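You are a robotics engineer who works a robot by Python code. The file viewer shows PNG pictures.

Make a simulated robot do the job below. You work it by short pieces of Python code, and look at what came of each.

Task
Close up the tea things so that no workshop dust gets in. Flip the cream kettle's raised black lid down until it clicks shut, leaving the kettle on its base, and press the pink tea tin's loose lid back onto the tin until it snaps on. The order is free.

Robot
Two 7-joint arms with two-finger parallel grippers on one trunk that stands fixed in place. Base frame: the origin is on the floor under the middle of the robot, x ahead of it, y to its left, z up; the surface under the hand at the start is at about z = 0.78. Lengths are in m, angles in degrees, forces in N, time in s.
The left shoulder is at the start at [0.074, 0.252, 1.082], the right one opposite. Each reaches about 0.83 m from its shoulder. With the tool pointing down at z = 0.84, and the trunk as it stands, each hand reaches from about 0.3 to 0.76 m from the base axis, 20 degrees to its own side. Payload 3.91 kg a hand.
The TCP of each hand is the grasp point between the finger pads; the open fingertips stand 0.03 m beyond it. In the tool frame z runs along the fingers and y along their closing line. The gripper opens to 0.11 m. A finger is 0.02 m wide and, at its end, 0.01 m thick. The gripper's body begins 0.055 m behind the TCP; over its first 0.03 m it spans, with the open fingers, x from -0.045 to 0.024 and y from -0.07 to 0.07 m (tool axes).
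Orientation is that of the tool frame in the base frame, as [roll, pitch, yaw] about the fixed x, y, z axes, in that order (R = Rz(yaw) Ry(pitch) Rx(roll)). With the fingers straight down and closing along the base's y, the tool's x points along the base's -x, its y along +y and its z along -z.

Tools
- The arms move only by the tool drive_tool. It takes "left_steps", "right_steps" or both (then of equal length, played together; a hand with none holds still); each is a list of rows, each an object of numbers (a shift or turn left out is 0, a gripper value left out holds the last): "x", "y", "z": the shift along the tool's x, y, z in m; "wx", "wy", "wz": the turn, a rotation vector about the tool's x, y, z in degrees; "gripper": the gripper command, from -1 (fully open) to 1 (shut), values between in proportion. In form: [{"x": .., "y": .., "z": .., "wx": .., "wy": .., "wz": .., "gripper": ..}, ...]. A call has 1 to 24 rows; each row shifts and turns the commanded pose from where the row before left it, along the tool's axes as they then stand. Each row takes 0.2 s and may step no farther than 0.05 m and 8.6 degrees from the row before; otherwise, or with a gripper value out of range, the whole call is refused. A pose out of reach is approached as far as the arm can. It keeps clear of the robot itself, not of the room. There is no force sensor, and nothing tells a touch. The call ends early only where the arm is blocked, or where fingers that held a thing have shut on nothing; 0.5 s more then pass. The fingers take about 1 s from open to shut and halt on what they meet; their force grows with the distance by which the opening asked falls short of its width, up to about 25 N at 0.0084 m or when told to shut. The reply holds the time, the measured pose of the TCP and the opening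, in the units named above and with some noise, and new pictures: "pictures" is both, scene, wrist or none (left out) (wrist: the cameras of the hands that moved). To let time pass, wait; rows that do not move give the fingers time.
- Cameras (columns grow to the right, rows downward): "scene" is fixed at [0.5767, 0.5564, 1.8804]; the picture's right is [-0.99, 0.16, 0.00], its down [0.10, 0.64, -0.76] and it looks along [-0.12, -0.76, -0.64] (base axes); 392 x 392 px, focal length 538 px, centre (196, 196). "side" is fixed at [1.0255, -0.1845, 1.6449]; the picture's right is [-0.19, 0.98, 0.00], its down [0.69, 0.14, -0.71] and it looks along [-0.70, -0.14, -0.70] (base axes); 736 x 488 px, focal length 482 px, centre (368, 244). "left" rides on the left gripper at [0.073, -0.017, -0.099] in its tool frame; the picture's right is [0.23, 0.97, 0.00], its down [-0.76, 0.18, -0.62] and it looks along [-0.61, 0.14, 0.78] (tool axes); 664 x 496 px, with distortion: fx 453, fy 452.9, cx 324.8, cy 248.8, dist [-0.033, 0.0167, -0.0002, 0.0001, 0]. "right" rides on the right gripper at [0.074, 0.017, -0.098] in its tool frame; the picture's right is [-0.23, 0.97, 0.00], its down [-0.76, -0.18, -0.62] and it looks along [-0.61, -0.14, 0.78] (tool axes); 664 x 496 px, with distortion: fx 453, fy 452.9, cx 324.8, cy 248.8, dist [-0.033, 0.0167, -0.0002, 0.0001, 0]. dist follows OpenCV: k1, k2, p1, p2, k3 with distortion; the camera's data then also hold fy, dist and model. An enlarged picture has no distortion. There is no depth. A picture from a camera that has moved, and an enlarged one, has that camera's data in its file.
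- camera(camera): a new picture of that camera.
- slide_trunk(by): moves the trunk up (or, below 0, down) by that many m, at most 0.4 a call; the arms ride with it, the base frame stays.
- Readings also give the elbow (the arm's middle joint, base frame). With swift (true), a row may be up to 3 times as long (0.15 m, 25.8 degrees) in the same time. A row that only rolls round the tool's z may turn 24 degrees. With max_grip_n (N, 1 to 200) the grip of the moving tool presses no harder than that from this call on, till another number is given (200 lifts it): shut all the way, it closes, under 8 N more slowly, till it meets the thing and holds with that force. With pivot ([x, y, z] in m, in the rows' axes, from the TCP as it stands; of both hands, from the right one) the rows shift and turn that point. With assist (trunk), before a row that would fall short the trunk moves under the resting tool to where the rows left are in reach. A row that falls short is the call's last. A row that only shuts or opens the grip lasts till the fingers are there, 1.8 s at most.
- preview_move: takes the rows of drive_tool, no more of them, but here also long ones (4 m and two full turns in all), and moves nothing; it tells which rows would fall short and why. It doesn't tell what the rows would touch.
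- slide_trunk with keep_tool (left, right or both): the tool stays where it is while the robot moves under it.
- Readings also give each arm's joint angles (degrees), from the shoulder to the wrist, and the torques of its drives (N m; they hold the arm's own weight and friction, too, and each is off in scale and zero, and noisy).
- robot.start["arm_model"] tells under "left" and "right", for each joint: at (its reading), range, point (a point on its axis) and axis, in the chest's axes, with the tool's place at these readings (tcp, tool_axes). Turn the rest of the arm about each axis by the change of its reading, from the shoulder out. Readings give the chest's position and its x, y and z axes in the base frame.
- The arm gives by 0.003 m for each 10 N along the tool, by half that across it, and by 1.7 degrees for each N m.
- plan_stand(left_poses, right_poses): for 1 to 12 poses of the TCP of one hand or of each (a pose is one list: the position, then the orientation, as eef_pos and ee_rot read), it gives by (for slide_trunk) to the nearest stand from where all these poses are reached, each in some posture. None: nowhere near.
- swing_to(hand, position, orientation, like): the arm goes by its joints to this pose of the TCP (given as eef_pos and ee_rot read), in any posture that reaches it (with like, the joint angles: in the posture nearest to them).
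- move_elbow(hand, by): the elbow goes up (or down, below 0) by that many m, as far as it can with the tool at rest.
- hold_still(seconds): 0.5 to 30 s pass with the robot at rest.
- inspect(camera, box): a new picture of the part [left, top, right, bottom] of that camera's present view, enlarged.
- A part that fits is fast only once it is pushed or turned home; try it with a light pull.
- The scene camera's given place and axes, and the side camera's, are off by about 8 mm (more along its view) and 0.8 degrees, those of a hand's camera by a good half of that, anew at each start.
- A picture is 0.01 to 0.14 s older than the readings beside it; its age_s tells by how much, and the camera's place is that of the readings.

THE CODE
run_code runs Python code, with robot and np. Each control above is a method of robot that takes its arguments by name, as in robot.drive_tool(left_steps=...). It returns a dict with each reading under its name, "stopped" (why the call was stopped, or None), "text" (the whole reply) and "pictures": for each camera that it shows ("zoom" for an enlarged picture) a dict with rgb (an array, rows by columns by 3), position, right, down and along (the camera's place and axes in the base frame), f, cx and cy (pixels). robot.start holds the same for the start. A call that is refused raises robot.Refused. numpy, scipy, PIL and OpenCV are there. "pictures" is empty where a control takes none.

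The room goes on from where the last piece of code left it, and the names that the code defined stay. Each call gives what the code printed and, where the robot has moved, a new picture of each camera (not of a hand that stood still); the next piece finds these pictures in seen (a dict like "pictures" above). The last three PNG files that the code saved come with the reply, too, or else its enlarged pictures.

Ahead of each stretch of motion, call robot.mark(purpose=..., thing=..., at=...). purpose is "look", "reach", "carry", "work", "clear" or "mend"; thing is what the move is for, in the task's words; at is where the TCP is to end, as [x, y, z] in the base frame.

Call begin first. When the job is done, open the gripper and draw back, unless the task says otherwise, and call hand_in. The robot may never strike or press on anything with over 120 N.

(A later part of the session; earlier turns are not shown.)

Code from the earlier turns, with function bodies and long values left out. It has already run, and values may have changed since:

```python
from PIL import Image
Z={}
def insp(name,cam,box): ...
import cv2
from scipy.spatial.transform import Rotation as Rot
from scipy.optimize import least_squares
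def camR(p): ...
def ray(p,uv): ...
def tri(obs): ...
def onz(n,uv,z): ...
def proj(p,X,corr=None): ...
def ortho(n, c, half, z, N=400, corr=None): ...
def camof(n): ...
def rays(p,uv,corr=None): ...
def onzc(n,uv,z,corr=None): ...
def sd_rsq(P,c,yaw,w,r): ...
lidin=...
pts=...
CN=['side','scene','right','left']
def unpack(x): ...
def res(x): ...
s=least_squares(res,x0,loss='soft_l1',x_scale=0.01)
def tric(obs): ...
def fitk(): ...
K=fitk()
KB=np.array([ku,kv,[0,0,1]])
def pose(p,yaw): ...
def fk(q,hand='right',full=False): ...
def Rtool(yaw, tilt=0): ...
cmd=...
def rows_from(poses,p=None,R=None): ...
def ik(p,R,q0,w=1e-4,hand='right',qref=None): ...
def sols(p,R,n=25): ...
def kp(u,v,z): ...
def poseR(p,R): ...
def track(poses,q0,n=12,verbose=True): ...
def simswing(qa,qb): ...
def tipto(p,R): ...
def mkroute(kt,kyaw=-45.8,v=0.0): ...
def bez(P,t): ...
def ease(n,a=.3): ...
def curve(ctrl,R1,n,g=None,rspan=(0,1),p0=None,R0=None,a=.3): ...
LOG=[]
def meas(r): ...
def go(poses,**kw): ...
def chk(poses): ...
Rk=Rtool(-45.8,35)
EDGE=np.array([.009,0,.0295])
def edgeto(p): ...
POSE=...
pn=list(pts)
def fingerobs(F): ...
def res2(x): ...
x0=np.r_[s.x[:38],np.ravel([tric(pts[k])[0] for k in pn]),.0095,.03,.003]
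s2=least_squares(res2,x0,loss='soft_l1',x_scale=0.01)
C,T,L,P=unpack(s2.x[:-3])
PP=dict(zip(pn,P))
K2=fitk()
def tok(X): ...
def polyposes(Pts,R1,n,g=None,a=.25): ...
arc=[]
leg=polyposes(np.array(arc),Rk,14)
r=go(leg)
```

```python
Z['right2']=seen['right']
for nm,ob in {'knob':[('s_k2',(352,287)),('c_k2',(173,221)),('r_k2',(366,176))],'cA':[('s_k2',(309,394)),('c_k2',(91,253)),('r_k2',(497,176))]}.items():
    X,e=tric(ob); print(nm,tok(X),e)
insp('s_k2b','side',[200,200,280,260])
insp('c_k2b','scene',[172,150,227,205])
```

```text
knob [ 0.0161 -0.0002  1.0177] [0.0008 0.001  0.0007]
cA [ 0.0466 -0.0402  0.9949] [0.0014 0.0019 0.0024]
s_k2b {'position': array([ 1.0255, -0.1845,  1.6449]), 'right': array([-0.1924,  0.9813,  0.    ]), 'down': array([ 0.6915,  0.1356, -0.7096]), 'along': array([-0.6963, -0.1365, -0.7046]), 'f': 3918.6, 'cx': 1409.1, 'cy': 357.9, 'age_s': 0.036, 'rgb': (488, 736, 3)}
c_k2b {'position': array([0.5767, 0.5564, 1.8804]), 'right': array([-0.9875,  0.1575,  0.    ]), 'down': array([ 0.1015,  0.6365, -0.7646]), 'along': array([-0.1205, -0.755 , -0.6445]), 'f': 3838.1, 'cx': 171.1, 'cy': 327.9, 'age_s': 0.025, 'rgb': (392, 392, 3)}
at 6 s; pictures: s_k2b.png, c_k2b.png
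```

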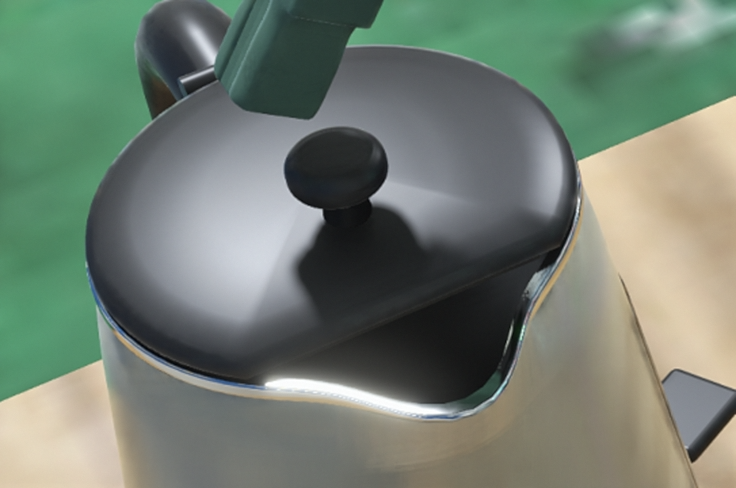

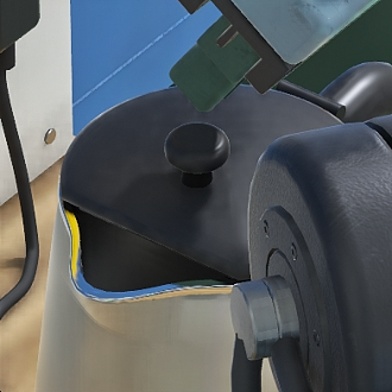

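```python
leg=curve([edgeto(kp(.016,0,1.032)),edgeto(kp(.016,0,1.028)),edgeto(kp(.016,0,1.0165))],Rk,7); chk(leg)
robot.mark(purpose='work',thing="the cream kettle's black lid",at=[float(a) for a in leg[-1][0]])
r=go(leg); POSE['3']=meas(r)
insp('s_k3b','side',[200,200,280,260])
insp('c_k3b','scene',[172,150,227,205])
insp('r_k3','right',[140,0,520,290])
```

```text
7 max step 0.0043112864018598155 max turn 1.7229237744478454e-15
stopped: None | cmd [ 0.3901 -0.5577  1.0458] meas [ 0.3886 -0.5589  1.0519] err mm [-1.5 -1.2  6.1] rot err [-0.14 -0.8   0.08]
width 0.0001 q [80.2, 108.7, -33.7, 124.4, -103.5, 83.3, -111.1] tau [-0.16, 6.58, 1.55, -0.17, 1.54, 0.41, 0.05] elbow [0.0237, -0.5738, 1.1594] chest [0.0564, 0.0011, 1.0922]
s_k3b {'position': array([ 1.0255, -0.1845,  1.6449]), 'right': array([-0.1924,  0.9813,  0.    ]), 'down': array([ 0.6915,  0.1356, -0.7096]), 'along': array([-0.6963, -0.1365, -0.7046]), 'f': 3918.6, 'cx': 1409.1, 'cy': 357.9, 'age_s': 0.021, 'rgb': (488, 736, 3)}
c_k3b {'position': array([0.5767, 0.5564, 1.8804]), 'right': array([-0.9875,  0.1575,  0.    ]), 'down': array([ 0.1015,  0.6365, -0.7646]), 'along': array([-0.1205, -0.755 , -0.6445]), 'f': 3838.1, 'cx': 171.1, 'cy': 327.9, 'age_s': 0.043, 'rgb': (392, 392, 3)}
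r_k3 {'position': array([ 0.3192, -0.4622,  1.09  ]), 'right': array([0.8272, 0.5452, 0.1359]), 'down': array([ 0.0473, -0.3087,  0.95  ]), 'along': array([ 0.5598, -0.7795, -0.2811]), 'f': 768.9, 'cx': 323.0, 'cy': 427.4, 'age_s': 0.037, 'rgb': (498, 664, 3)}
at 8 s; pictures: scene, right, side, s_k3b.png, c_k3b.png, r_k3.png
```

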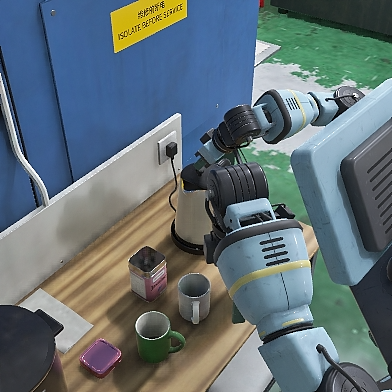

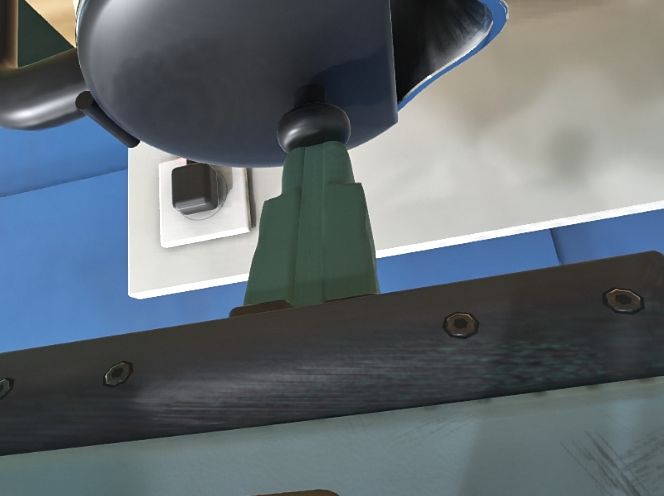

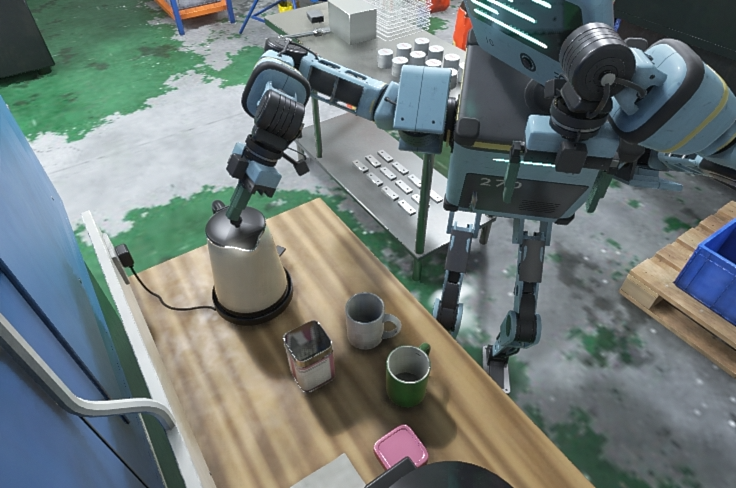

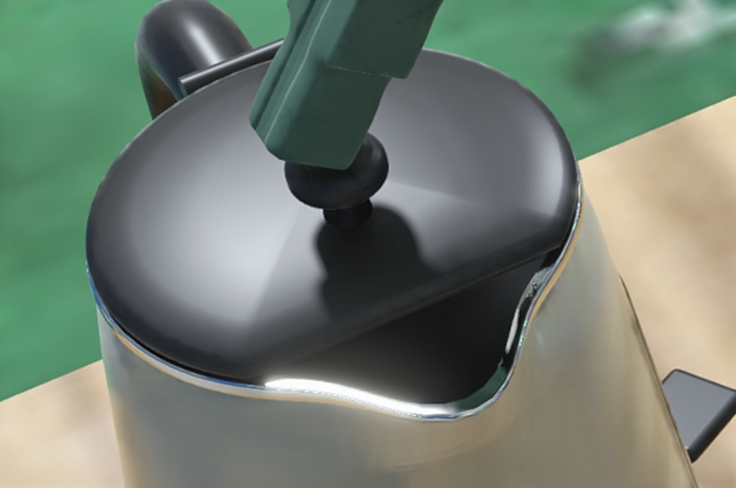

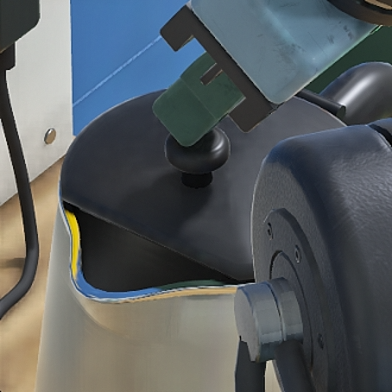

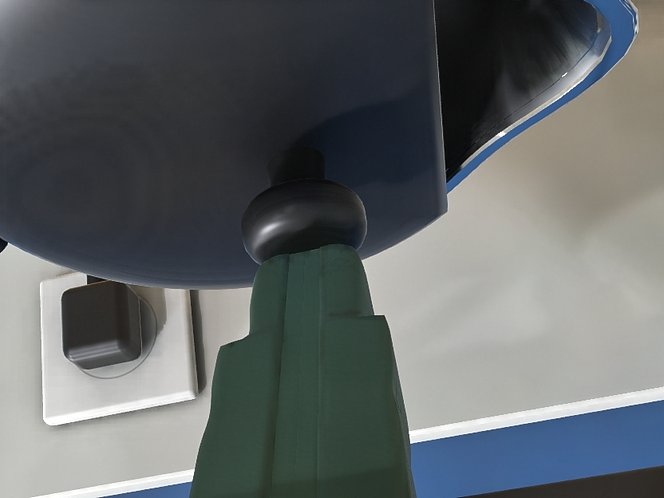

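```python
def force(r,r0,pt=np.array([0,0,.03])):
    q=np.array(r['right_joint angles']); J=[]
    p0,R0=fk(q)
    for i in range(7):
        dq=np.zeros(7);dq[i]=.01; p1,R1=fk(q+dq); J.append(((p1+R1@pt)-(p0+R0@pt))/np.radians(.01))
    J=np.array(J); dt=np.array(r['right_joint torques'])-np.array(r0['right_joint torques'])
    F=np.linalg.lstsq(J,dt,rcond=None)[0]; return F,dt-J@F
print(force(LOG[-1],LOG[-2]))
def shift(a,b,box):
    x0,y0,x1,y1=box; g=lambda n:cv2.cvtColor(Z[n]['rgb'],cv2.COLOR_RGB2GRAY).astype(np.float32)[y0:y1,x0:x1]
    W=np.eye(2,3,dtype=np.float32); cc,W=cv2.findTransformECC(g(a),g(b),W,cv2.MOTION_TRANSLATION); return np.round(W[:,2],2),round(cc,3)
print('knob',shift('s_k2b','s_k3b',(275,172,320,215)),'lid far edge',shift('s_k2b','s_k3b',(480,50,570,130)),'spout',shift('s_k2b','s_k3b',(400,395,490,440)),'front edge',shift('c_k2b','c_k3b',(75,195,190,265)))
# hinge barrel and lid outline
print('hinge ends',[ (tok(X),e) for X,e in [tric([('s_k3b',(184,85)),('right2',(161,118))]),tric([('c_k3b',(343,112)),('right2',(117,70))])]])
insp('s_k3c','side',[203,222,253,255])
insp('c_k3c','scene',[177,165,207,198])
insp('r_k3c','right',[330,0,520,150])
```

```text
(array([ -1.7267,   1.5856, -12.7826]), array([ 0.5195, -0.0996, -0.3484, -0.1604,  0.2546,  0.01  ,  0.0301]))
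knob (array([0.63, 0.06], dtype=float32), 0.998) lid far edge (array([0.44, 0.07], dtype=float32), 0.941) spout (array([ 0.78, -0.02], dtype=float32), 0.996) front edge (array([0.08, 0.15], dtype=float32), 0.993)
hinge ends [(array([-0.0566, -0.0152,  0.9974]), array([0.0007, 0.0007])), (array([-0.051 ,  0.0201,  1.0034]), array([0.0001, 0.0001]))]
s_k3c {'position': array([ 1.0255, -0.1845,  1.6449]), 'right': array([-0.1924,  0.9813,  0.    ]), 'down': array([ 0.6915,  0.1356, -0.7096]), 'along': array([-0.6963, -0.1365, -0.7046]), 'f': 7092.0, 'cx': 2428.8, 'cy': 325.0, 'age_s': 0.021, 'rgb': (488, 736, 3)}
c_k3c {'position': array([0.5767, 0.5564, 1.8804]), 'right': array([-0.9875,  0.1575,  0.    ]), 'down': array([ 0.1015,  0.6365, -0.7646]), 'along': array([-0.1205, -0.755 , -0.6445]), 'f': 6396.8, 'cx': 243.5, 'cy': 368.2, 'age_s': 0.043, 'rgb': (392, 392, 3)}
r_k3c {'position': array([ 0.3192, -0.4622,  1.09  ]), 'right': array([0.8272, 0.5452, 0.1359]), 'down': array([ 0.0473, -0.3087,  0.95  ]), 'along': array([ 0.5598, -0.7795, -0.2811]), 'f': 1475.6, 'cx': 1.7, 'cy': 820.3, 'age_s': 0.037, 'rgb': (498, 664, 3)}
at 8 s; pictures: s_k3c.png, c_k3c.png, r_k3c.png
```

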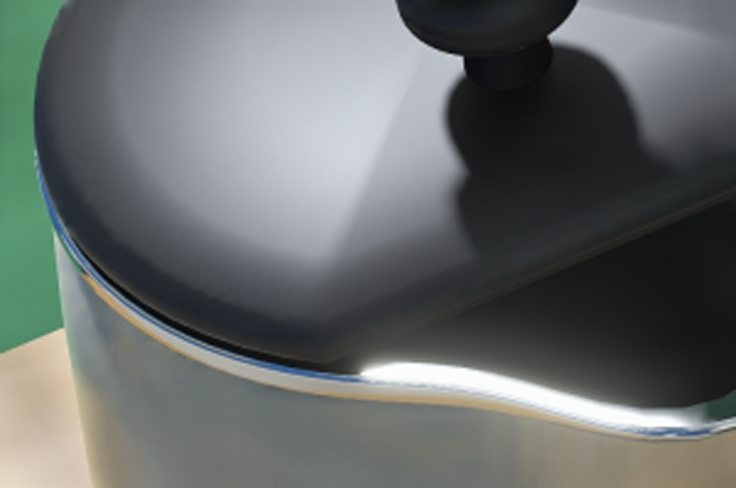

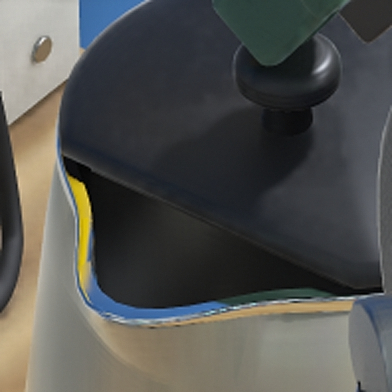

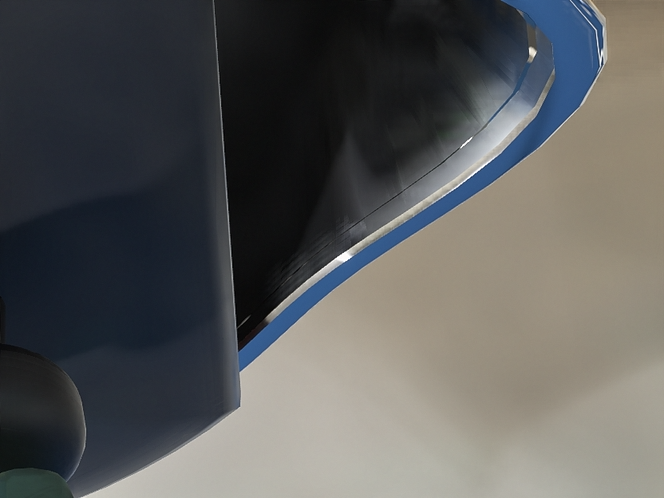

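```python
Z['right3']=seen['right']
p=insp('r_k3d','right',[40,0,200,160])
im=(255*(p['rgb']/255.)**0.55).astype(np.uint8); Image.fromarray(im).save('r_k3d.png')
im=(255*(Z['s_k3b']['rgb']/255.)**0.55).astype(np.uint8); Image.fromarray(cv2.resize(im,None,fx=2,fy=2,interpolation=cv2.INTER_CUBIC)).save('g1.png')
p=insp('s_k3e','side',[235,208,275,250])
im=(255*(p['rgb']/255.)**0.55).astype(np.uint8); Image.fromarray(im).save('s_k3e.png')
```

```text
r_k3d {'position': array([ 0.3192, -0.4622,  1.09  ]), 'right': array([0.8272, 0.5452, 0.1359]), 'down': array([ 0.0473, -0.3087,  0.95  ]), 'along': array([ 0.5598, -0.7795, -0.2811]), 'f': 1380.3, 'cx': 963.2, 'cy': 769.3, 'age_s': 0.037, 'rgb': (498, 664, 3)}
s_k3e {'position': array([ 1.0255, -0.1845,  1.6449]), 'right': array([-0.1924,  0.9813,  0.    ]), 'down': array([ 0.6915,  0.1356, -0.7096]), 'along': array([-0.6963, -0.1365, -0.7046]), 'f': 5598.0, 'cx': 1681.0, 'cy': 418.3, 'age_s': 0.021, 'rgb': (488, 736, 3)}
at 8 s; pictures: r_k3d.png, g1.png, s_k3e.png
```

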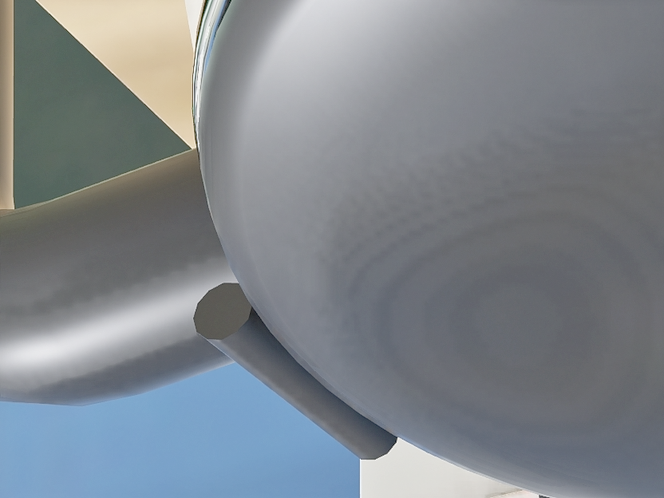

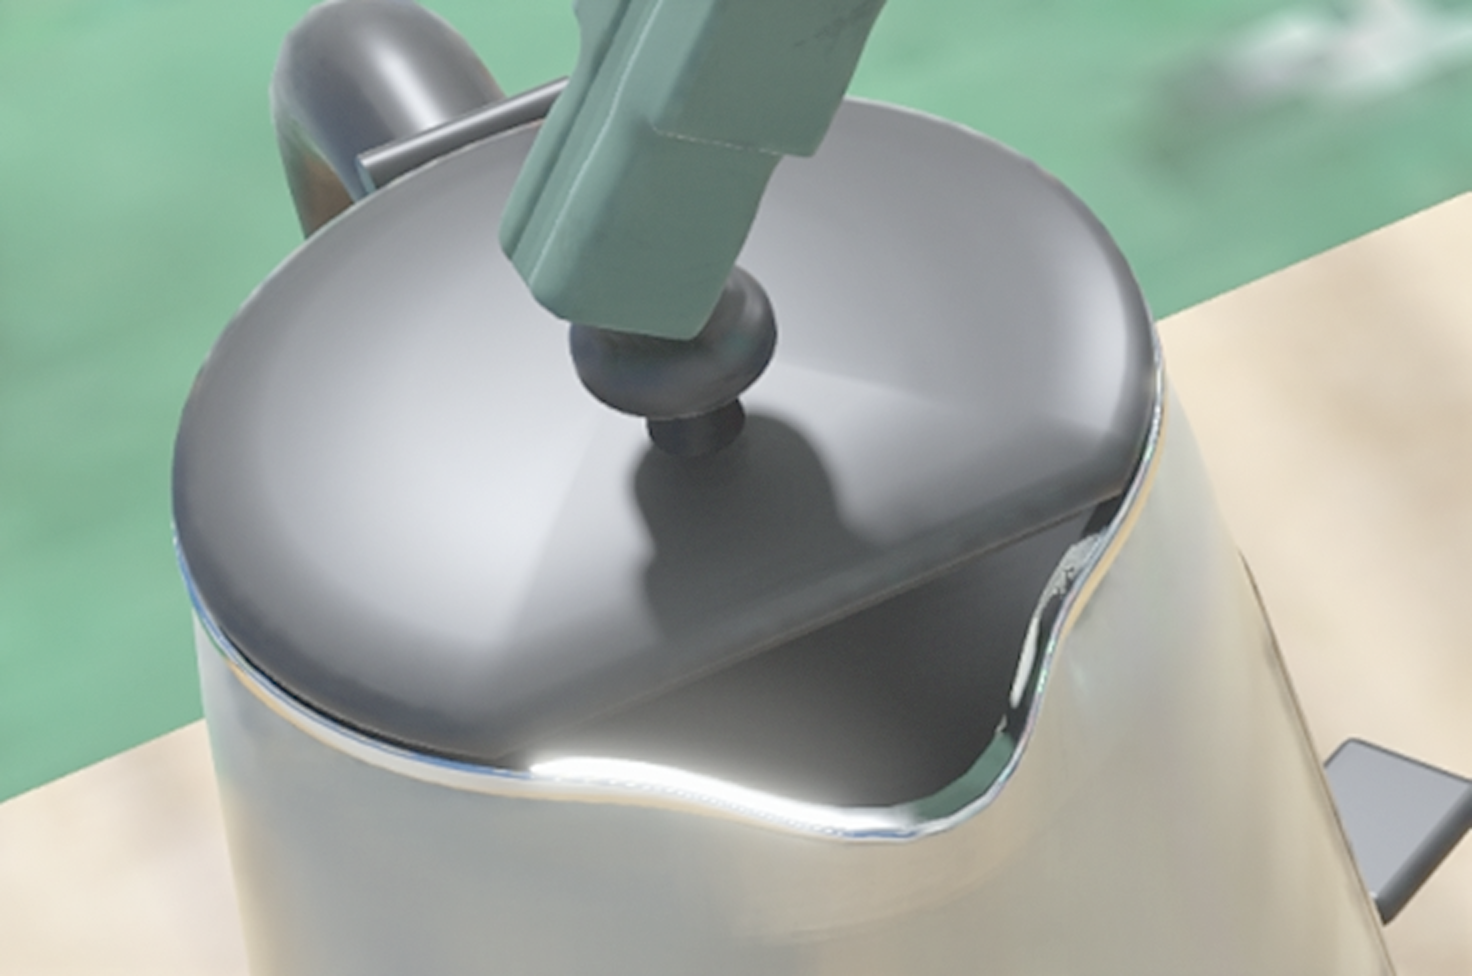

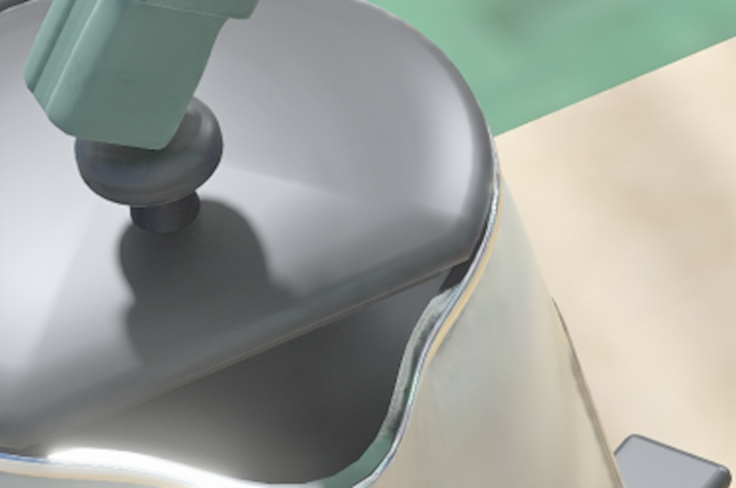

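```python
leg=curve([edgeto(kp(.0165,0.001,1.0085))],Rk,4); chk(leg)
robot.mark(purpose='work',thing="the cream kettle's black lid",at=[float(a) for a in leg[-1][0]])
r=go(leg); POSE['4']=meas(r); print(force(LOG[-1],LOG[1]))
insp('s_k4b','side',[200,200,280,260])
insp('c_k4b','scene',[172,150,227,205])
insp('r_k4','right',[140,0,520,290])
print('knob',shift('s_k2b','s_k4b',(275,175,320,215)),'lid far edge',shift('s_k2b','s_k4b',(480,50,570,130)),'spout',shift('s_k2b','s_k4b',(400,395,490,440)),'front edge',shift('c_k2b','c_k4b',(75,195,190,265)))
```

```text
4 max step 0.002510548508015647 max turn 6.574690619491564e-17
stopped: None | cmd [ 0.3898 -0.5566  1.0378] meas [ 0.3887 -0.558   1.0522] err mm [-1.1 -1.4 14.4] rot err [-0.26 -2.    0.31]
width 0.0001 q [80.3, 109.3, -34.5, 125.2, -104.6, 82.1, -110.2] tau [-5.5, 2.65, -3.46, 2.51, 3.57, 1.17, 0.08] elbow [0.0203, -0.5709, 1.1632] chest [0.0549, 0.0006, 1.0926]
(array([ -1.9547,   4.6651, -27.2225]), array([-0.0521, -0.1964,  0.1595, -0.0571, -0.0572,  0.3653,  0.0602]))
s_k4b {'position': array([ 1.0255, -0.1845,  1.6449]), 'right': array([-0.1924,  0.9813,  0.    ]), 'down': array([ 0.6915,  0.1356, -0.7096]), 'along': array([-0.6963, -0.1365, -0.7046]), 'f': 3918.6, 'cx': 1409.1, 'cy': 357.9, 'age_s': 0.026, 'rgb': (488, 736, 3)}
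c_k4b {'position': array([0.5767, 0.5564, 1.8804]), 'right': array([-0.9875,  0.1575,  0.    ]), 'down': array([ 0.1015,  0.6365, -0.7646]), 'along': array([-0.1205, -0.755 , -0.6445]), 'f': 3838.1, 'cx': 171.1, 'cy': 327.9, 'age_s': 0.048, 'rgb': (392, 392, 3)}
r_k4 {'position': array([ 0.3177, -0.4618,  1.0866]), 'right': array([0.8249, 0.547 , 0.1429]), 'down': array([ 0.0317, -0.2972,  0.9543]), 'along': array([ 0.5645, -0.7826, -0.2625]), 'f': 768.9, 'cx': 323.0, 'cy': 427.4, 'age_s': 0.042, 'rgb': (498, 664, 3)}
knob (array([1.34, 0.13], dtype=float32), 0.998) lid far edge (array([0.91, 0.03], dtype=float32), 0.996) spout (array([ 1.74, -0.09], dtype=float32), 0.994) front edge (array([0.45, 0.54], dtype=float32), 0.991)
at 9 s; pictures: scene, side, s_k4b.png, c_k4b.png, r_k4.png
```

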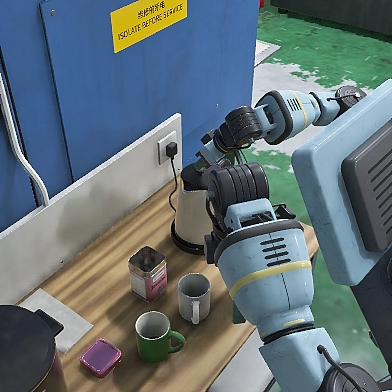

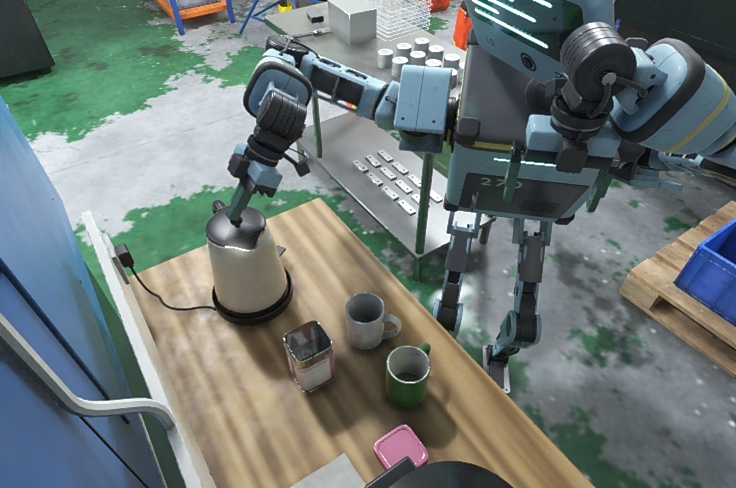

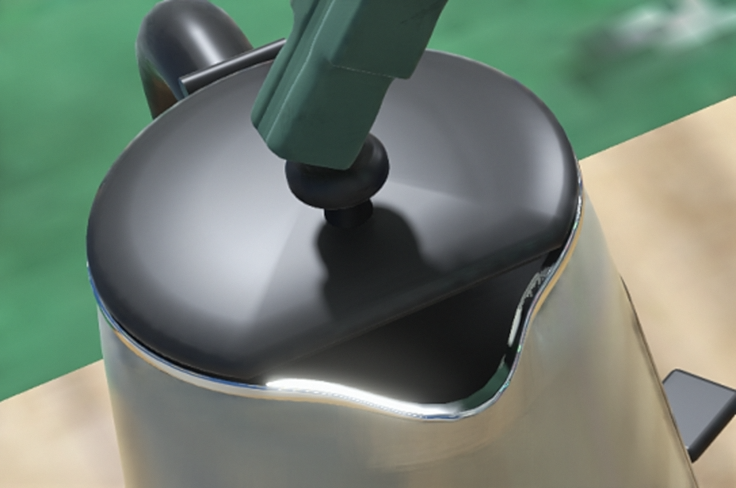

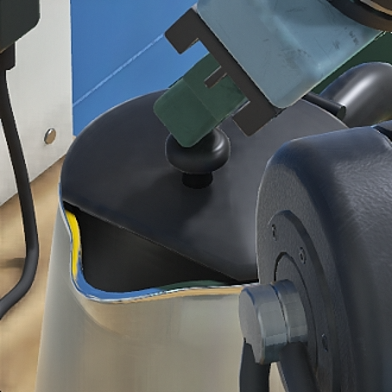

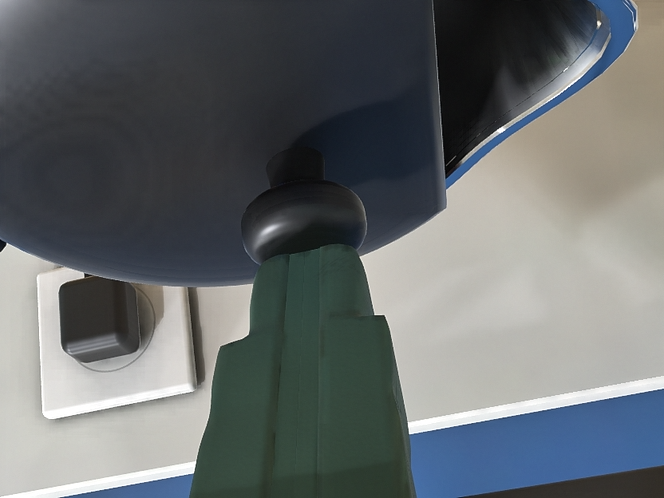

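```python
LY=np.degrees(L[3]); lu=np.array([np.cos(L[3]),np.sin(L[3]),0]); lv=np.array([np.sin(L[3]),-np.cos(L[3]),0])
Rg=Rtool(LY-90,7)
def lp(u,v,z): return np.r_[L[:2],z]+u*lu+v*lv
leg=curve([edgeto(kp(.0165,0.001,1.04)),edgeto(kp(.018,0.003,1.055)),edgeto(kp(.045,0.015,1.058))],Rk,5); chk(leg)
leg2=curve([lp(-.25,-.01,1.085),lp(-.03,-.03,1.04),lp(0,-.022,.915)],Rg,17,g=-1.0,rspan=(.25,.85),p0=leg[-1][0],R0=Rk)
txt=robot.preview_move(right_steps=rows_from(leg[2::2]+leg2+[(lp(0,-.003,.812),Rg)]+mkroute(35)[10:13]))['text']; print(txt)
robot.mark(purpose='clear',thing="the cream kettle's black lid",at=[float(a) for a in leg[-1][0]])
r=go(leg); POSE['5']=meas(r)
insp('s_k5b','side',[200,200,280,260])
insp('c_k5b','scene',[172,150,227,205])
print('knob',shift('s_k2b','s_k5b',(275,175,320,215)),'spout',shift('s_k2b','s_k5b',(400,395,490,440)),'front edge',shift('c_k2b','c_k5b',(75,195,190,265)))
```

```text
5 max step 0.016949900249615225 max turn 2.6442771690758868e-17
every row is in reach
stopped: None | cmd [ 0.4004 -0.5267  1.0873] meas [ 0.401  -0.5285  1.0865] err mm [ 0.6 -1.8 -0.8] rot err [-0.1  0.1  0. ]
width 0.0001 q [76.9, 96.2, -17.2, 123.2, -104.5, 101.6, -110.6] tau [5.84, 9.98, 6.24, -1.17, -0.51, -0.33, 0.05] elbow [0.0745, -0.5822, 1.1196] chest [0.0563, -0.0003, 1.0928]
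s_k5b {'position': array([ 1.0255, -0.1845,  1.6449]), 'right': array([-0.1924,  0.9813,  0.    ]), 'down': array([ 0.6915,  0.1356, -0.7096]), 'along': array([-0.6963, -0.1365, -0.7046]), 'f': 3918.6, 'cx': 1409.1, 'cy': 357.9, 'age_s': 0.032, 'rgb': (488, 736, 3)}
c_k5b {'position': array([0.5767, 0.5564, 1.8804]), 'right': array([-0.9875,  0.1575,  0.    ]), 'down': array([ 0.1015,  0.6365, -0.7646]), 'along': array([-0.1205, -0.755 , -0.6445]), 'f': 3838.1, 'cx': 171.1, 'cy': 327.9, 'age_s': 0.022, 'rgb': (392, 392, 3)}
knob (array([0.97, 1.  ], dtype=float32), 0.971) spout (array([-1.4 , -1.31], dtype=float32), 0.689) front edge (array([0.1 , 0.11], dtype=float32), 0.979)
at 11 s; pictures: scene, right, side, s_k5b.png, c_k5b.png
```

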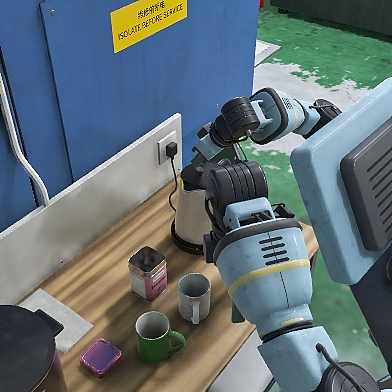

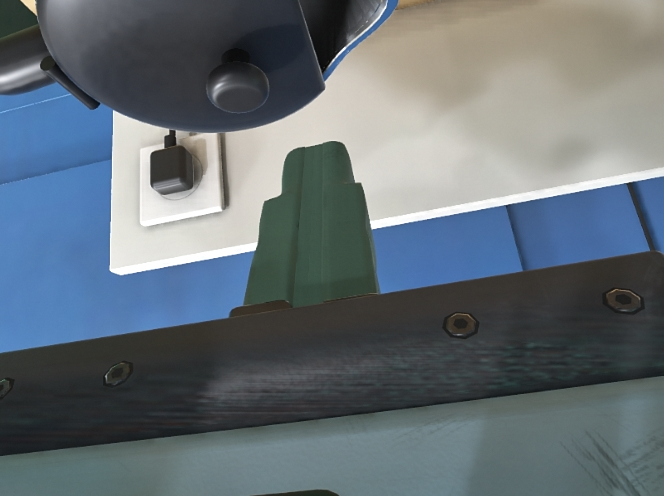

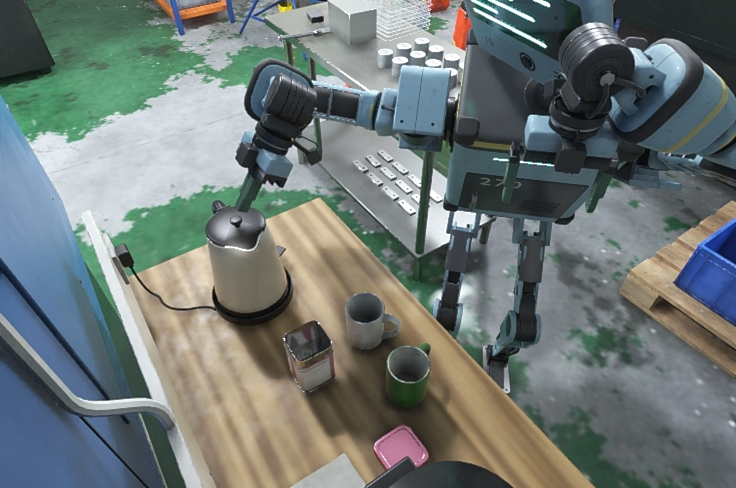

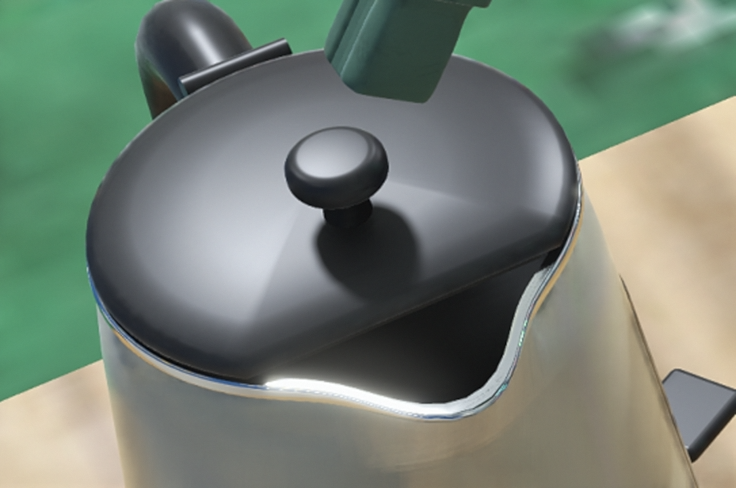

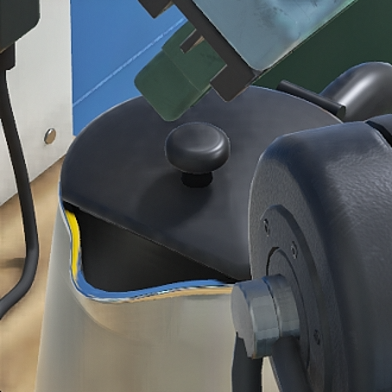

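```python
from scipy.ndimage import map_coordinates, gaussian_filter
Z['right5']=seen['right']; insp('r_k5','right',[20,0,420,200])
def snap(n,uv,nrm,half=6,sm=1.0):
    im=gaussian_filter((Z[n]['rgb']/255.)**.6,(sm,sm,0)); t=np.arange(-half,half+.01,.25); out=[];st=[]
    for p_,m in zip(uv,nrm):
        xy=p_+t[:,None]*m; pr=np.array([map_coordinates(im[...,c],[xy[:,1],xy[:,0]],order=1,mode='nearest') for c in range(3)])
        g=np.linalg.norm(np.gradient(pr,axis=1),axis=0)*4; i=g.argmax(); out.append(xy[i]); st.append(g[i] if 0<i<len(t)-1 else 0)
    return np.array(out),np.array(st)
def snappoly(n,uv,half=5):
    uv=np.array(uv,float); tg=np.gradient(uv,axis=0); tg/=np.linalg.norm(tg,axis=1)[:,None]
    return snap(n,uv,np.c_[-tg[:,1],tg[:,0]],half)[0]
sil={'s_k5b':np.vstack([snappoly('s_k5b',[(86,240),(92,200),(110,166),(135,136)]),snappoly('s_k5b',[(296,53),(318,49)]),snappoly('s_k5b',[(465,58),(500,73),(535,98),(560,128),(572,155)])]),
'r_k2':np.vstack([snappoly('r_k2',[(70,208),(100,226),(140,242),(190,252),(250,255)]),snappoly('r_k2',[(380,232),(440,207),(485,183)])])}
lip={'s_k5b':np.array([(100,297),(120,324),(150,346),(190,366),(235,377),(566,234),(573,210)],float)}
def kres(x):
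    c=kp(x[0],x[1],x[2]); Rl_=KB.T@Rot.from_euler('y',-x[3]).as_matrix(); S=np.array([1,1,x[4]/x[5]]); out=[]
    for n,uv in sil.items():
        o,d=rays(Z[n],uv,C[camof(n)]); o=o+(x[6:9] if n=='r_k2' else 0); o=((o-c)@Rl_)*S; d=(d@Rl_)*S; d/=np.linalg.norm(d,axis=1)[:,None]
        out+=list((np.linalg.norm(np.cross(d,o),axis=1)-x[4])/.0003)
    for n,uv in lip.items():
        o,d=rays(Z[n],uv,C[camof(n)]); o=(o-c)@Rl_; d=d@Rl_; Q=o-d*(o[2]/d[:,2])[:,None]; out+=list((np.linalg.norm(Q[:,:2],axis=1)-x[4])/.0005)
    return np.r_[out,x[6:9]/.001]
f=least_squares(kres,[.003,0,.993,0,.06,.009,0,0,0],x_scale=.01); print(f.x,'tilt deg',np.degrees(f.x[3]),'+-',np.degrees(np.sqrt(np.linalg.inv(f.jac.T@f.jac)[3,3])),np.round(f.fun,1))
leg2=curve([lp(-.25,-.01,1.085),lp(-.03,-.03,1.04),lp(0,-.022,.915)],Rg,17,g=-1.0,rspan=(.25,.85)); chk(leg2)
print(robot.preview_move(right_steps=rows_from(leg2+[(lp(0,-.003,.812),Rg)]+mkroute(35)[10:13]))['text'])
for p_,R_,_ in leg2: print(np.round(p_+.03*R_[:,2],3),end=' ')
```

```text
r_k5 {'position': array([ 0.3306, -0.4323,  1.1268]), 'right': array([0.828 , 0.5449, 0.1321]), 'down': array([ 0.0584, -0.3181,  0.9463]), 'along': array([ 0.5577, -0.7758, -0.2952]), 'f': 741.5, 'cx': 506.7, 'cy': 424.7, 'age_s': 0.049, 'rgb': (498, 664, 3)}
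[ 0.0038 -0.0012  0.9956 -0.0063  0.0589  0.01   -0.0002 -0.0007  0.0006] tilt deg -0.3582747925477935 +- 0.6108040634503249 [-0.8  0.4  1.  -0.7 -0.3  0.1  0.2  0.   1.   0.1 -1.2  1.1 -0.9 -0.4  0.2 -0.6  0.7  0.  -0.2 -0.6 -0.1 -0.4  0.6  0.9  0.1 -0.6 -0.2 -0.7  0.6]
17 max step 0.037780803977307514 max turn 3.504601011729677
every row is in reach
[ 0.415 -0.534  1.063] [ 0.424 -0.52   1.062] [ 0.439 -0.498  1.061] [ 0.457 -0.47   1.059] [ 0.478 -0.44   1.056] [ 0.499 -0.408  1.05 ] [ 0.52  -0.377  1.043] [ 0.541 -0.346  1.034] [ 0.562 -0.316  1.024] [ 0.583 -0.287  1.011] [ 0.604 -0.259  0.996] [ 0.624 -0.233  0.977] [ 0.643 -0.21   0.954] [ 0.658 -0.193  0.929] [ 0.668 -0.185  0.907] [ 0.672 -0.181  0.891] [ 0.674 -0.18   0.885]
at 11 s; pictures: scene, side, r_k5.png
```

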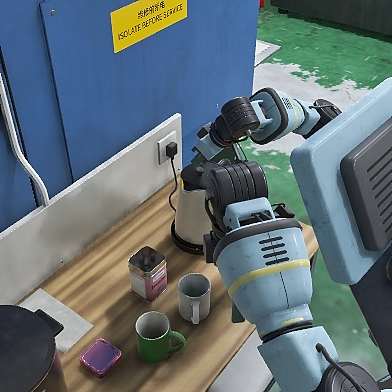

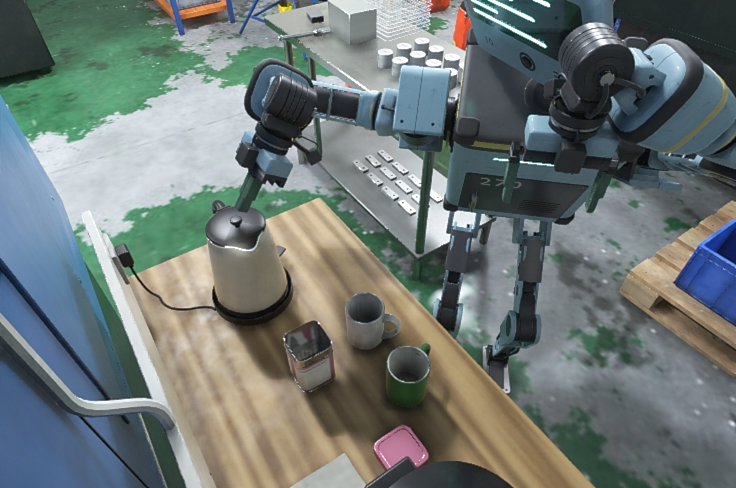

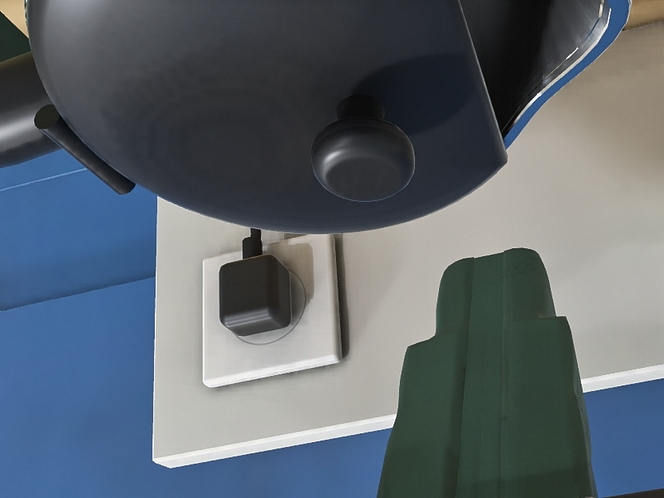

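```python
robot.mark(purpose='reach',thing="the pink tea tin's loose lid",at=[float(a) for a in lp(0,-.003,.813)])
r=go(leg2); POSE['6']=meas(r)
insp('r_l6','right',[190,0,480,200])
insp('c_l6','scene',[30,250,190,392])
```

```text
stopped: None | cmd [ 0.671  -0.1777  0.915 ] meas [ 0.6703 -0.1779  0.9138] err mm [-0.7 -0.2 -1.2] rot err [ 0.1  -0.1  -0.03]
width 0.1098 q [122.4, 18.8, -89.2, 57.9, -96.5, 91.3, -95.9] tau [22.07, 0.4, 6.14, 0.67, -0.24, -0.13, 0.03] elbow [0.3977, -0.3316, 1.0921] chest [0.0564, -0.0003, 1.0929]
r_l6 {'position': array([ 0.6231, -0.1044,  1.0028]), 'right': array([0.8499, 0.5264, 0.0239]), 'down': array([ 0.3547, -0.6051,  0.7127]), 'along': array([ 0.3896, -0.5972, -0.701 ]), 'f': 1026.2, 'cx': 308.5, 'cy': 587.8, 'age_s': 0.044, 'rgb': (498, 664, 3)}
c_l6 {'position': array([0.5767, 0.5564, 1.8804]), 'right': array([-0.9875,  0.1575,  0.    ]), 'down': array([ 0.1015,  0.6365, -0.7646]), 'along': array([-0.1205, -0.755 , -0.6445]), 'f': 1319.3, 'cx': 406.7, 'cy': -88.2, 'age_s': 0.05, 'rgb': (392, 392, 3)}
at 15 s; pictures: scene, right, side, r_l6.png, c_l6.png
```

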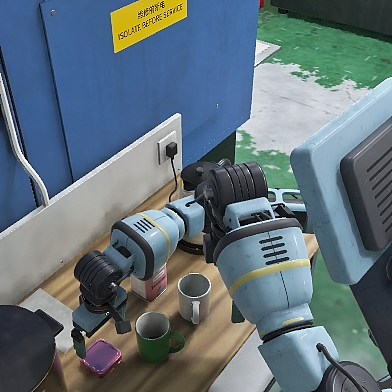

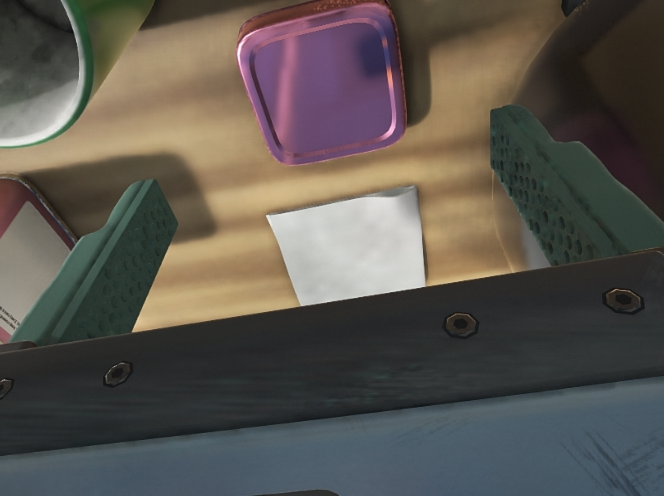

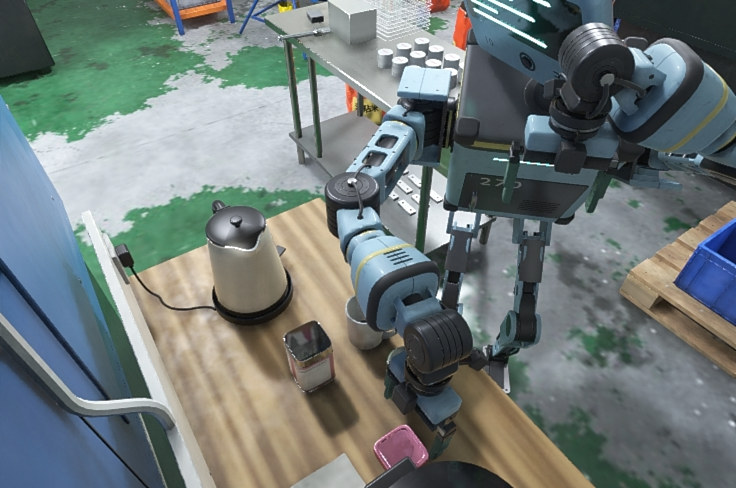

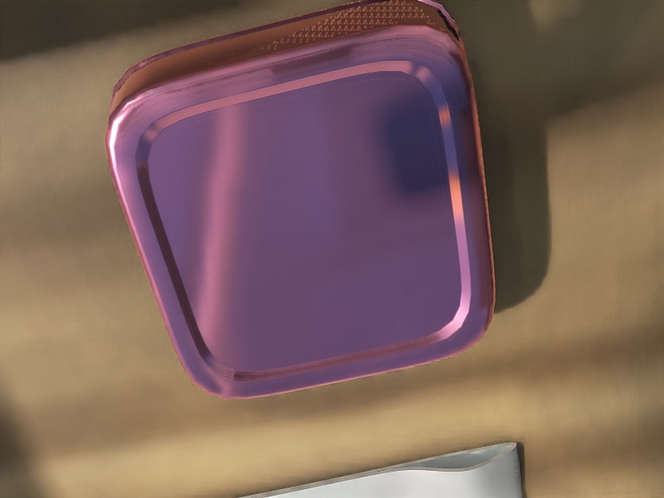

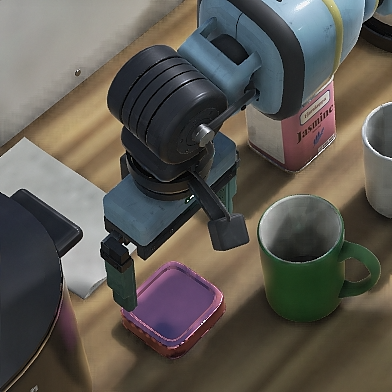

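```python
Z['right6']=seen['right']
lidin['r_l6']=[(148,165),(151,143),(163,127),(184,116),(230,104),(300,89),(368,73),(398,70),(421,81),(436,100),(442,125),(450,200),(458,275),(459,303),(452,322),(436,333),(410,340),(330,357),(265,370),(238,372),(218,364),(205,346),(185,285),(165,222)]
pts['paperA'].append(('right6',(266,215.5))); pts['paperB'].append(('r_l6',(516,442)))
s2=least_squares(res2,s2.x,loss='soft_l1',x_scale=0.01); C,T,L,P=unpack(s2.x[:-3])
for c in CN: print(c,C[c][:3]*1000,np.degrees(C[c][3:]))
print('F',s2.x[-3:]);print('tin',T,np.degrees(T[3])); print('lid',L,np.degrees(L[3])); PP=dict(zip(pn,P)); print(PP); print(np.sqrt(np.mean(s2.fun**2)))
print(np.sqrt(np.diag(np.linalg.inv(s2.jac.T@s2.jac)))[24:38])
def rsq(c,yaw,w,r,z,nside=6,nc=5):
    out=[];nr=[];h=w/2-r
    for k in range(4):
        ca,sa=np.cos(yaw+k*np.pi/2),np.sin(yaw+k*np.pi/2); M=np.array([[ca,-sa],[sa,ca]])
        for t in np.linspace(-h,h,nside): out.append(M@[w/2,t]); nr.append(M@[1,0])
        for a in np.linspace(0,np.pi/2,nc+2)[1:-1]: out.append(M@[h+r*np.cos(a),h+r*np.sin(a)]); nr.append(M@[np.cos(a),np.sin(a)])
    out=np.array(out)+np.array(c)[:2]; return np.c_[out,np.full(len(out),z)],np.c_[np.array(nr),np.zeros(len(out))]
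def overlay(n,curves,sc=1,gam=.8):
    im=cv2.resize((255*(Z[n]['rgb']/255.)**gam).astype(np.uint8),None,fx=sc,fy=sc,interpolation=cv2.INTER_CUBIC)
    for X,col in curves:
        for u,v in (proj(Z[n],X,C[camof(n)])+.5)*sc-.5:
            if abs(u)<5000 and abs(v)<5000: cv2.circle(im,(int(round(u*16)),int(round(v*16))),20,col,-1,cv2.LINE_AA,4)
    return im
cv=[(rsq(L,L[3],L[4],L[5],L[2])[0],(255,255,0)),(rsq(L,L[3],.0755,.016,L[2]+.001)[0],(0,255,0)),(rsq(L,L[3],.0765,.016,T[6])[0],(0,255,255))]
Image.fromarray(overlay('r_l6',cv,1.6)).save('o1.png'); Image.fromarray(np.hstack([overlay('c_lid',cv,1.5)[:588],overlay('r_lid',cv,1.2)[:588]])).save('o2.png')
```

```text
side [-0.7073  6.4196 -5.0482] [-0.0249  0.2416  0.3641]
scene [-5.3911  6.0175  7.0208] [ 0.4518 -0.1005 -0.261 ]
right [ 2.3013  5.0945 -1.2126] [ 0.3429  0.1816 -0.4475]
left [ 2.2836 -1.5098 -0.8045] [0.1535 0.2163 0.1665]
F [0.0098 0.0299 0.0032]
tin [ 0.5576 -0.3877  0.891   0.7476  0.0726  0.0138  0.7794  0.0749] 42.83414632572482
lid [ 0.6868 -0.1917  0.7945  0.7781  0.0612  0.0106] 44.58336893157544
{'paperA': array([ 0.7026, -0.2907,  0.7788]), 'paperB': array([ 0.771 , -0.2194,  0.7799]), 'spout': array([ 0.4453, -0.5175,  0.9922]), 'gm': array([ 0.5609, -0.1989,  0.8711]), 'wm': array([ 0.4505, -0.3008,  0.8722]), 'poth': array([ 0.7497, -0.1799,  0.9292]), 'screw': array([ 0.4155, -0.8676,  0.8006]), 'knob': array([ 0.3355, -0.6265,  1.0712]), 'cA': array([ 0.3814, -0.6386,  1.0959])}
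0.6442442843623317
[0.0004 0.0007 0.0016 0.0081 0.0003 0.0007 0.002  0.0015 0.0004 0.0006 0.0019 0.0072 0.0003 0.0006]
at 15 s; pictures: o1.png, o2.png
```

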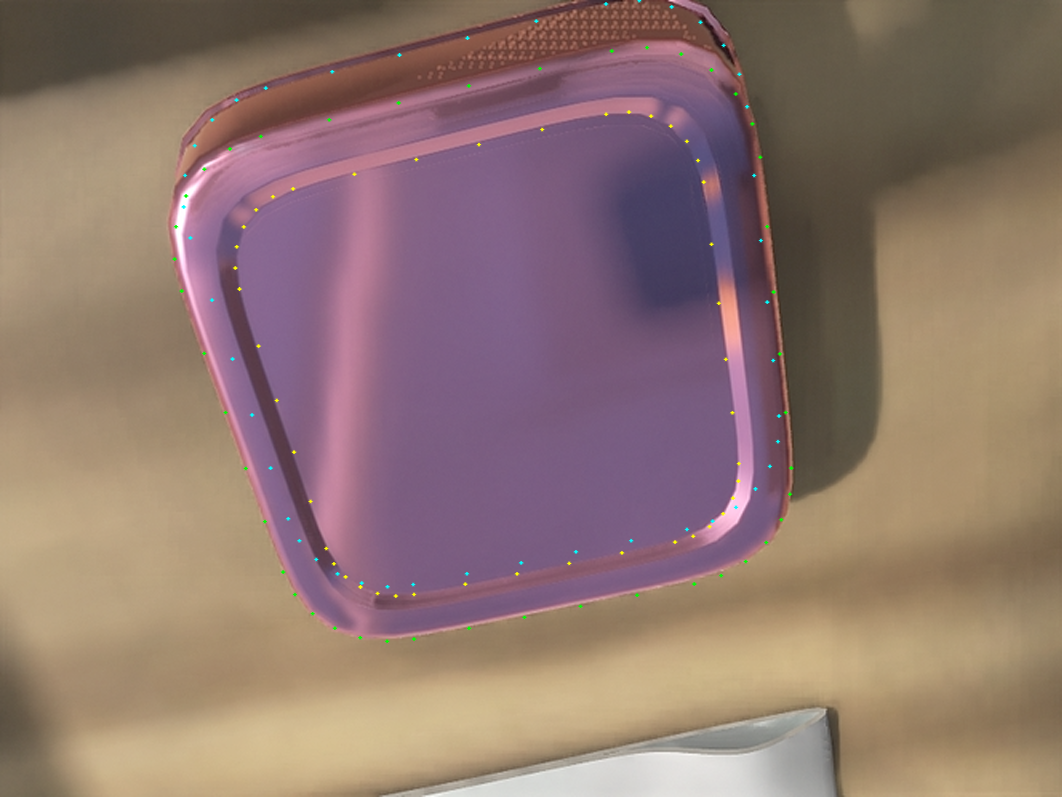

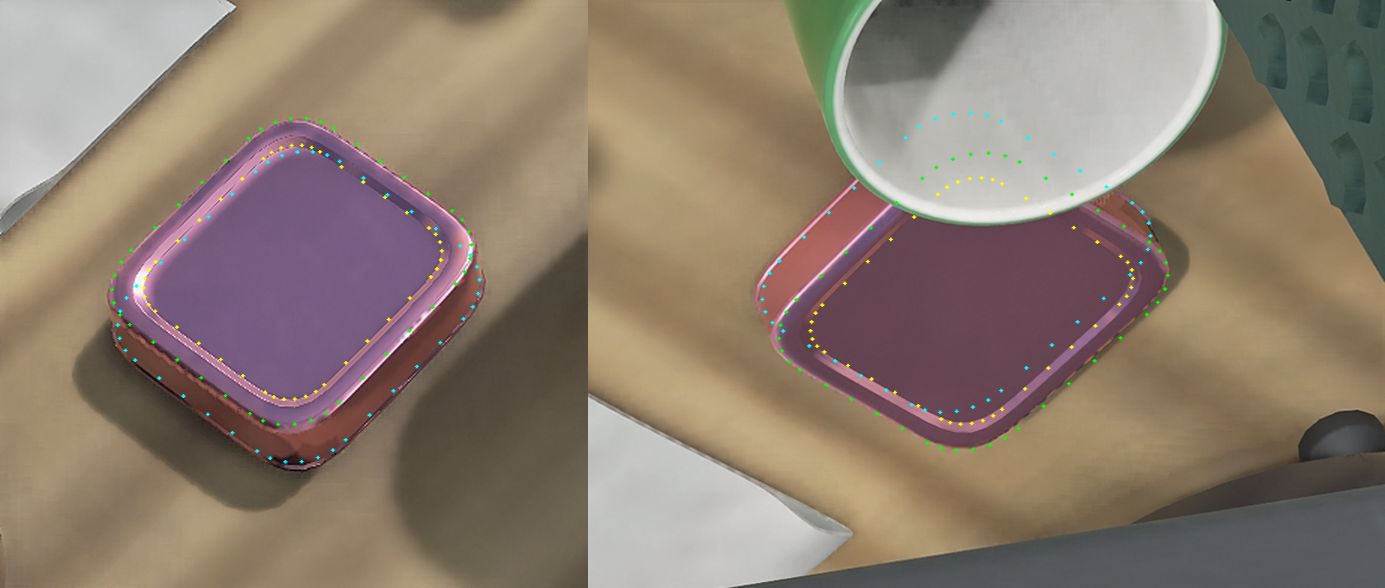

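```python
LY=np.degrees(L[3]); lu=np.array([np.cos(L[3]),np.sin(L[3]),0]); lv=np.array([np.sin(L[3]),-np.cos(L[3]),0]); Rg=Rtool(LY-90,7)
gp=lp(0.0004,-.003,.8143)
leg=curve([lp(0,-.003,.88),lp(0,-.003,.85),gp],Rg,7,g=-1.0); chk(leg)
leg.append((gp,Rg,1.0))
robot.mark(purpose='reach',thing="the pink tea tin's loose lid",at=[float(a) for a in gp])
r=go(leg); POSE['7']=meas(r)
insp('r_l7','right',[120,0,520,300])
insp('c_l7','scene',[60,310,150,392])
```

```text
7 max step 0.018704963297844174 max turn 0.03308483638004757
stopped: None | cmd [ 0.6849 -0.1893  0.8143] meas [ 0.6852 -0.1895  0.8131] err mm [ 0.3 -0.2 -1.2] rot err [ 0.07 -0.1  -0.21]
width 0.0809 q [113.8, 16.3, -91.5, 49.7, -100.0, 81.7, -100.2] tau [22.64, 0.02, 5.57, 0.77, -0.16, -0.08, 0.01] elbow [0.4002, -0.3174, 1.0414] chest [0.0563, -0.0003, 1.0929]
r_l7 {'position': array([ 0.637 , -0.1175,  0.9019]), 'right': array([0.8499, 0.5263, 0.025 ]), 'down': array([ 0.3545, -0.6063,  0.7119]), 'along': array([ 0.3899, -0.5961, -0.702 ]), 'f': 742.7, 'cx': 340.0, 'cy': 413.1, 'age_s': 0.046, 'rgb': (498, 664, 3)}
c_l7 {'position': array([0.5767, 0.5564, 1.8804]), 'right': array([-0.9875,  0.1575,  0.    ]), 'down': array([ 0.1015,  0.6365, -0.7646]), 'along': array([-0.1205, -0.755 , -0.6445]), 'f': 2345.5, 'cx': 592.4, 'cy': -461.7, 'age_s': 0.052, 'rgb': (392, 392, 3)}
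at 17 s; pictures: scene, right, side, r_l7.png, c_l7.png
```

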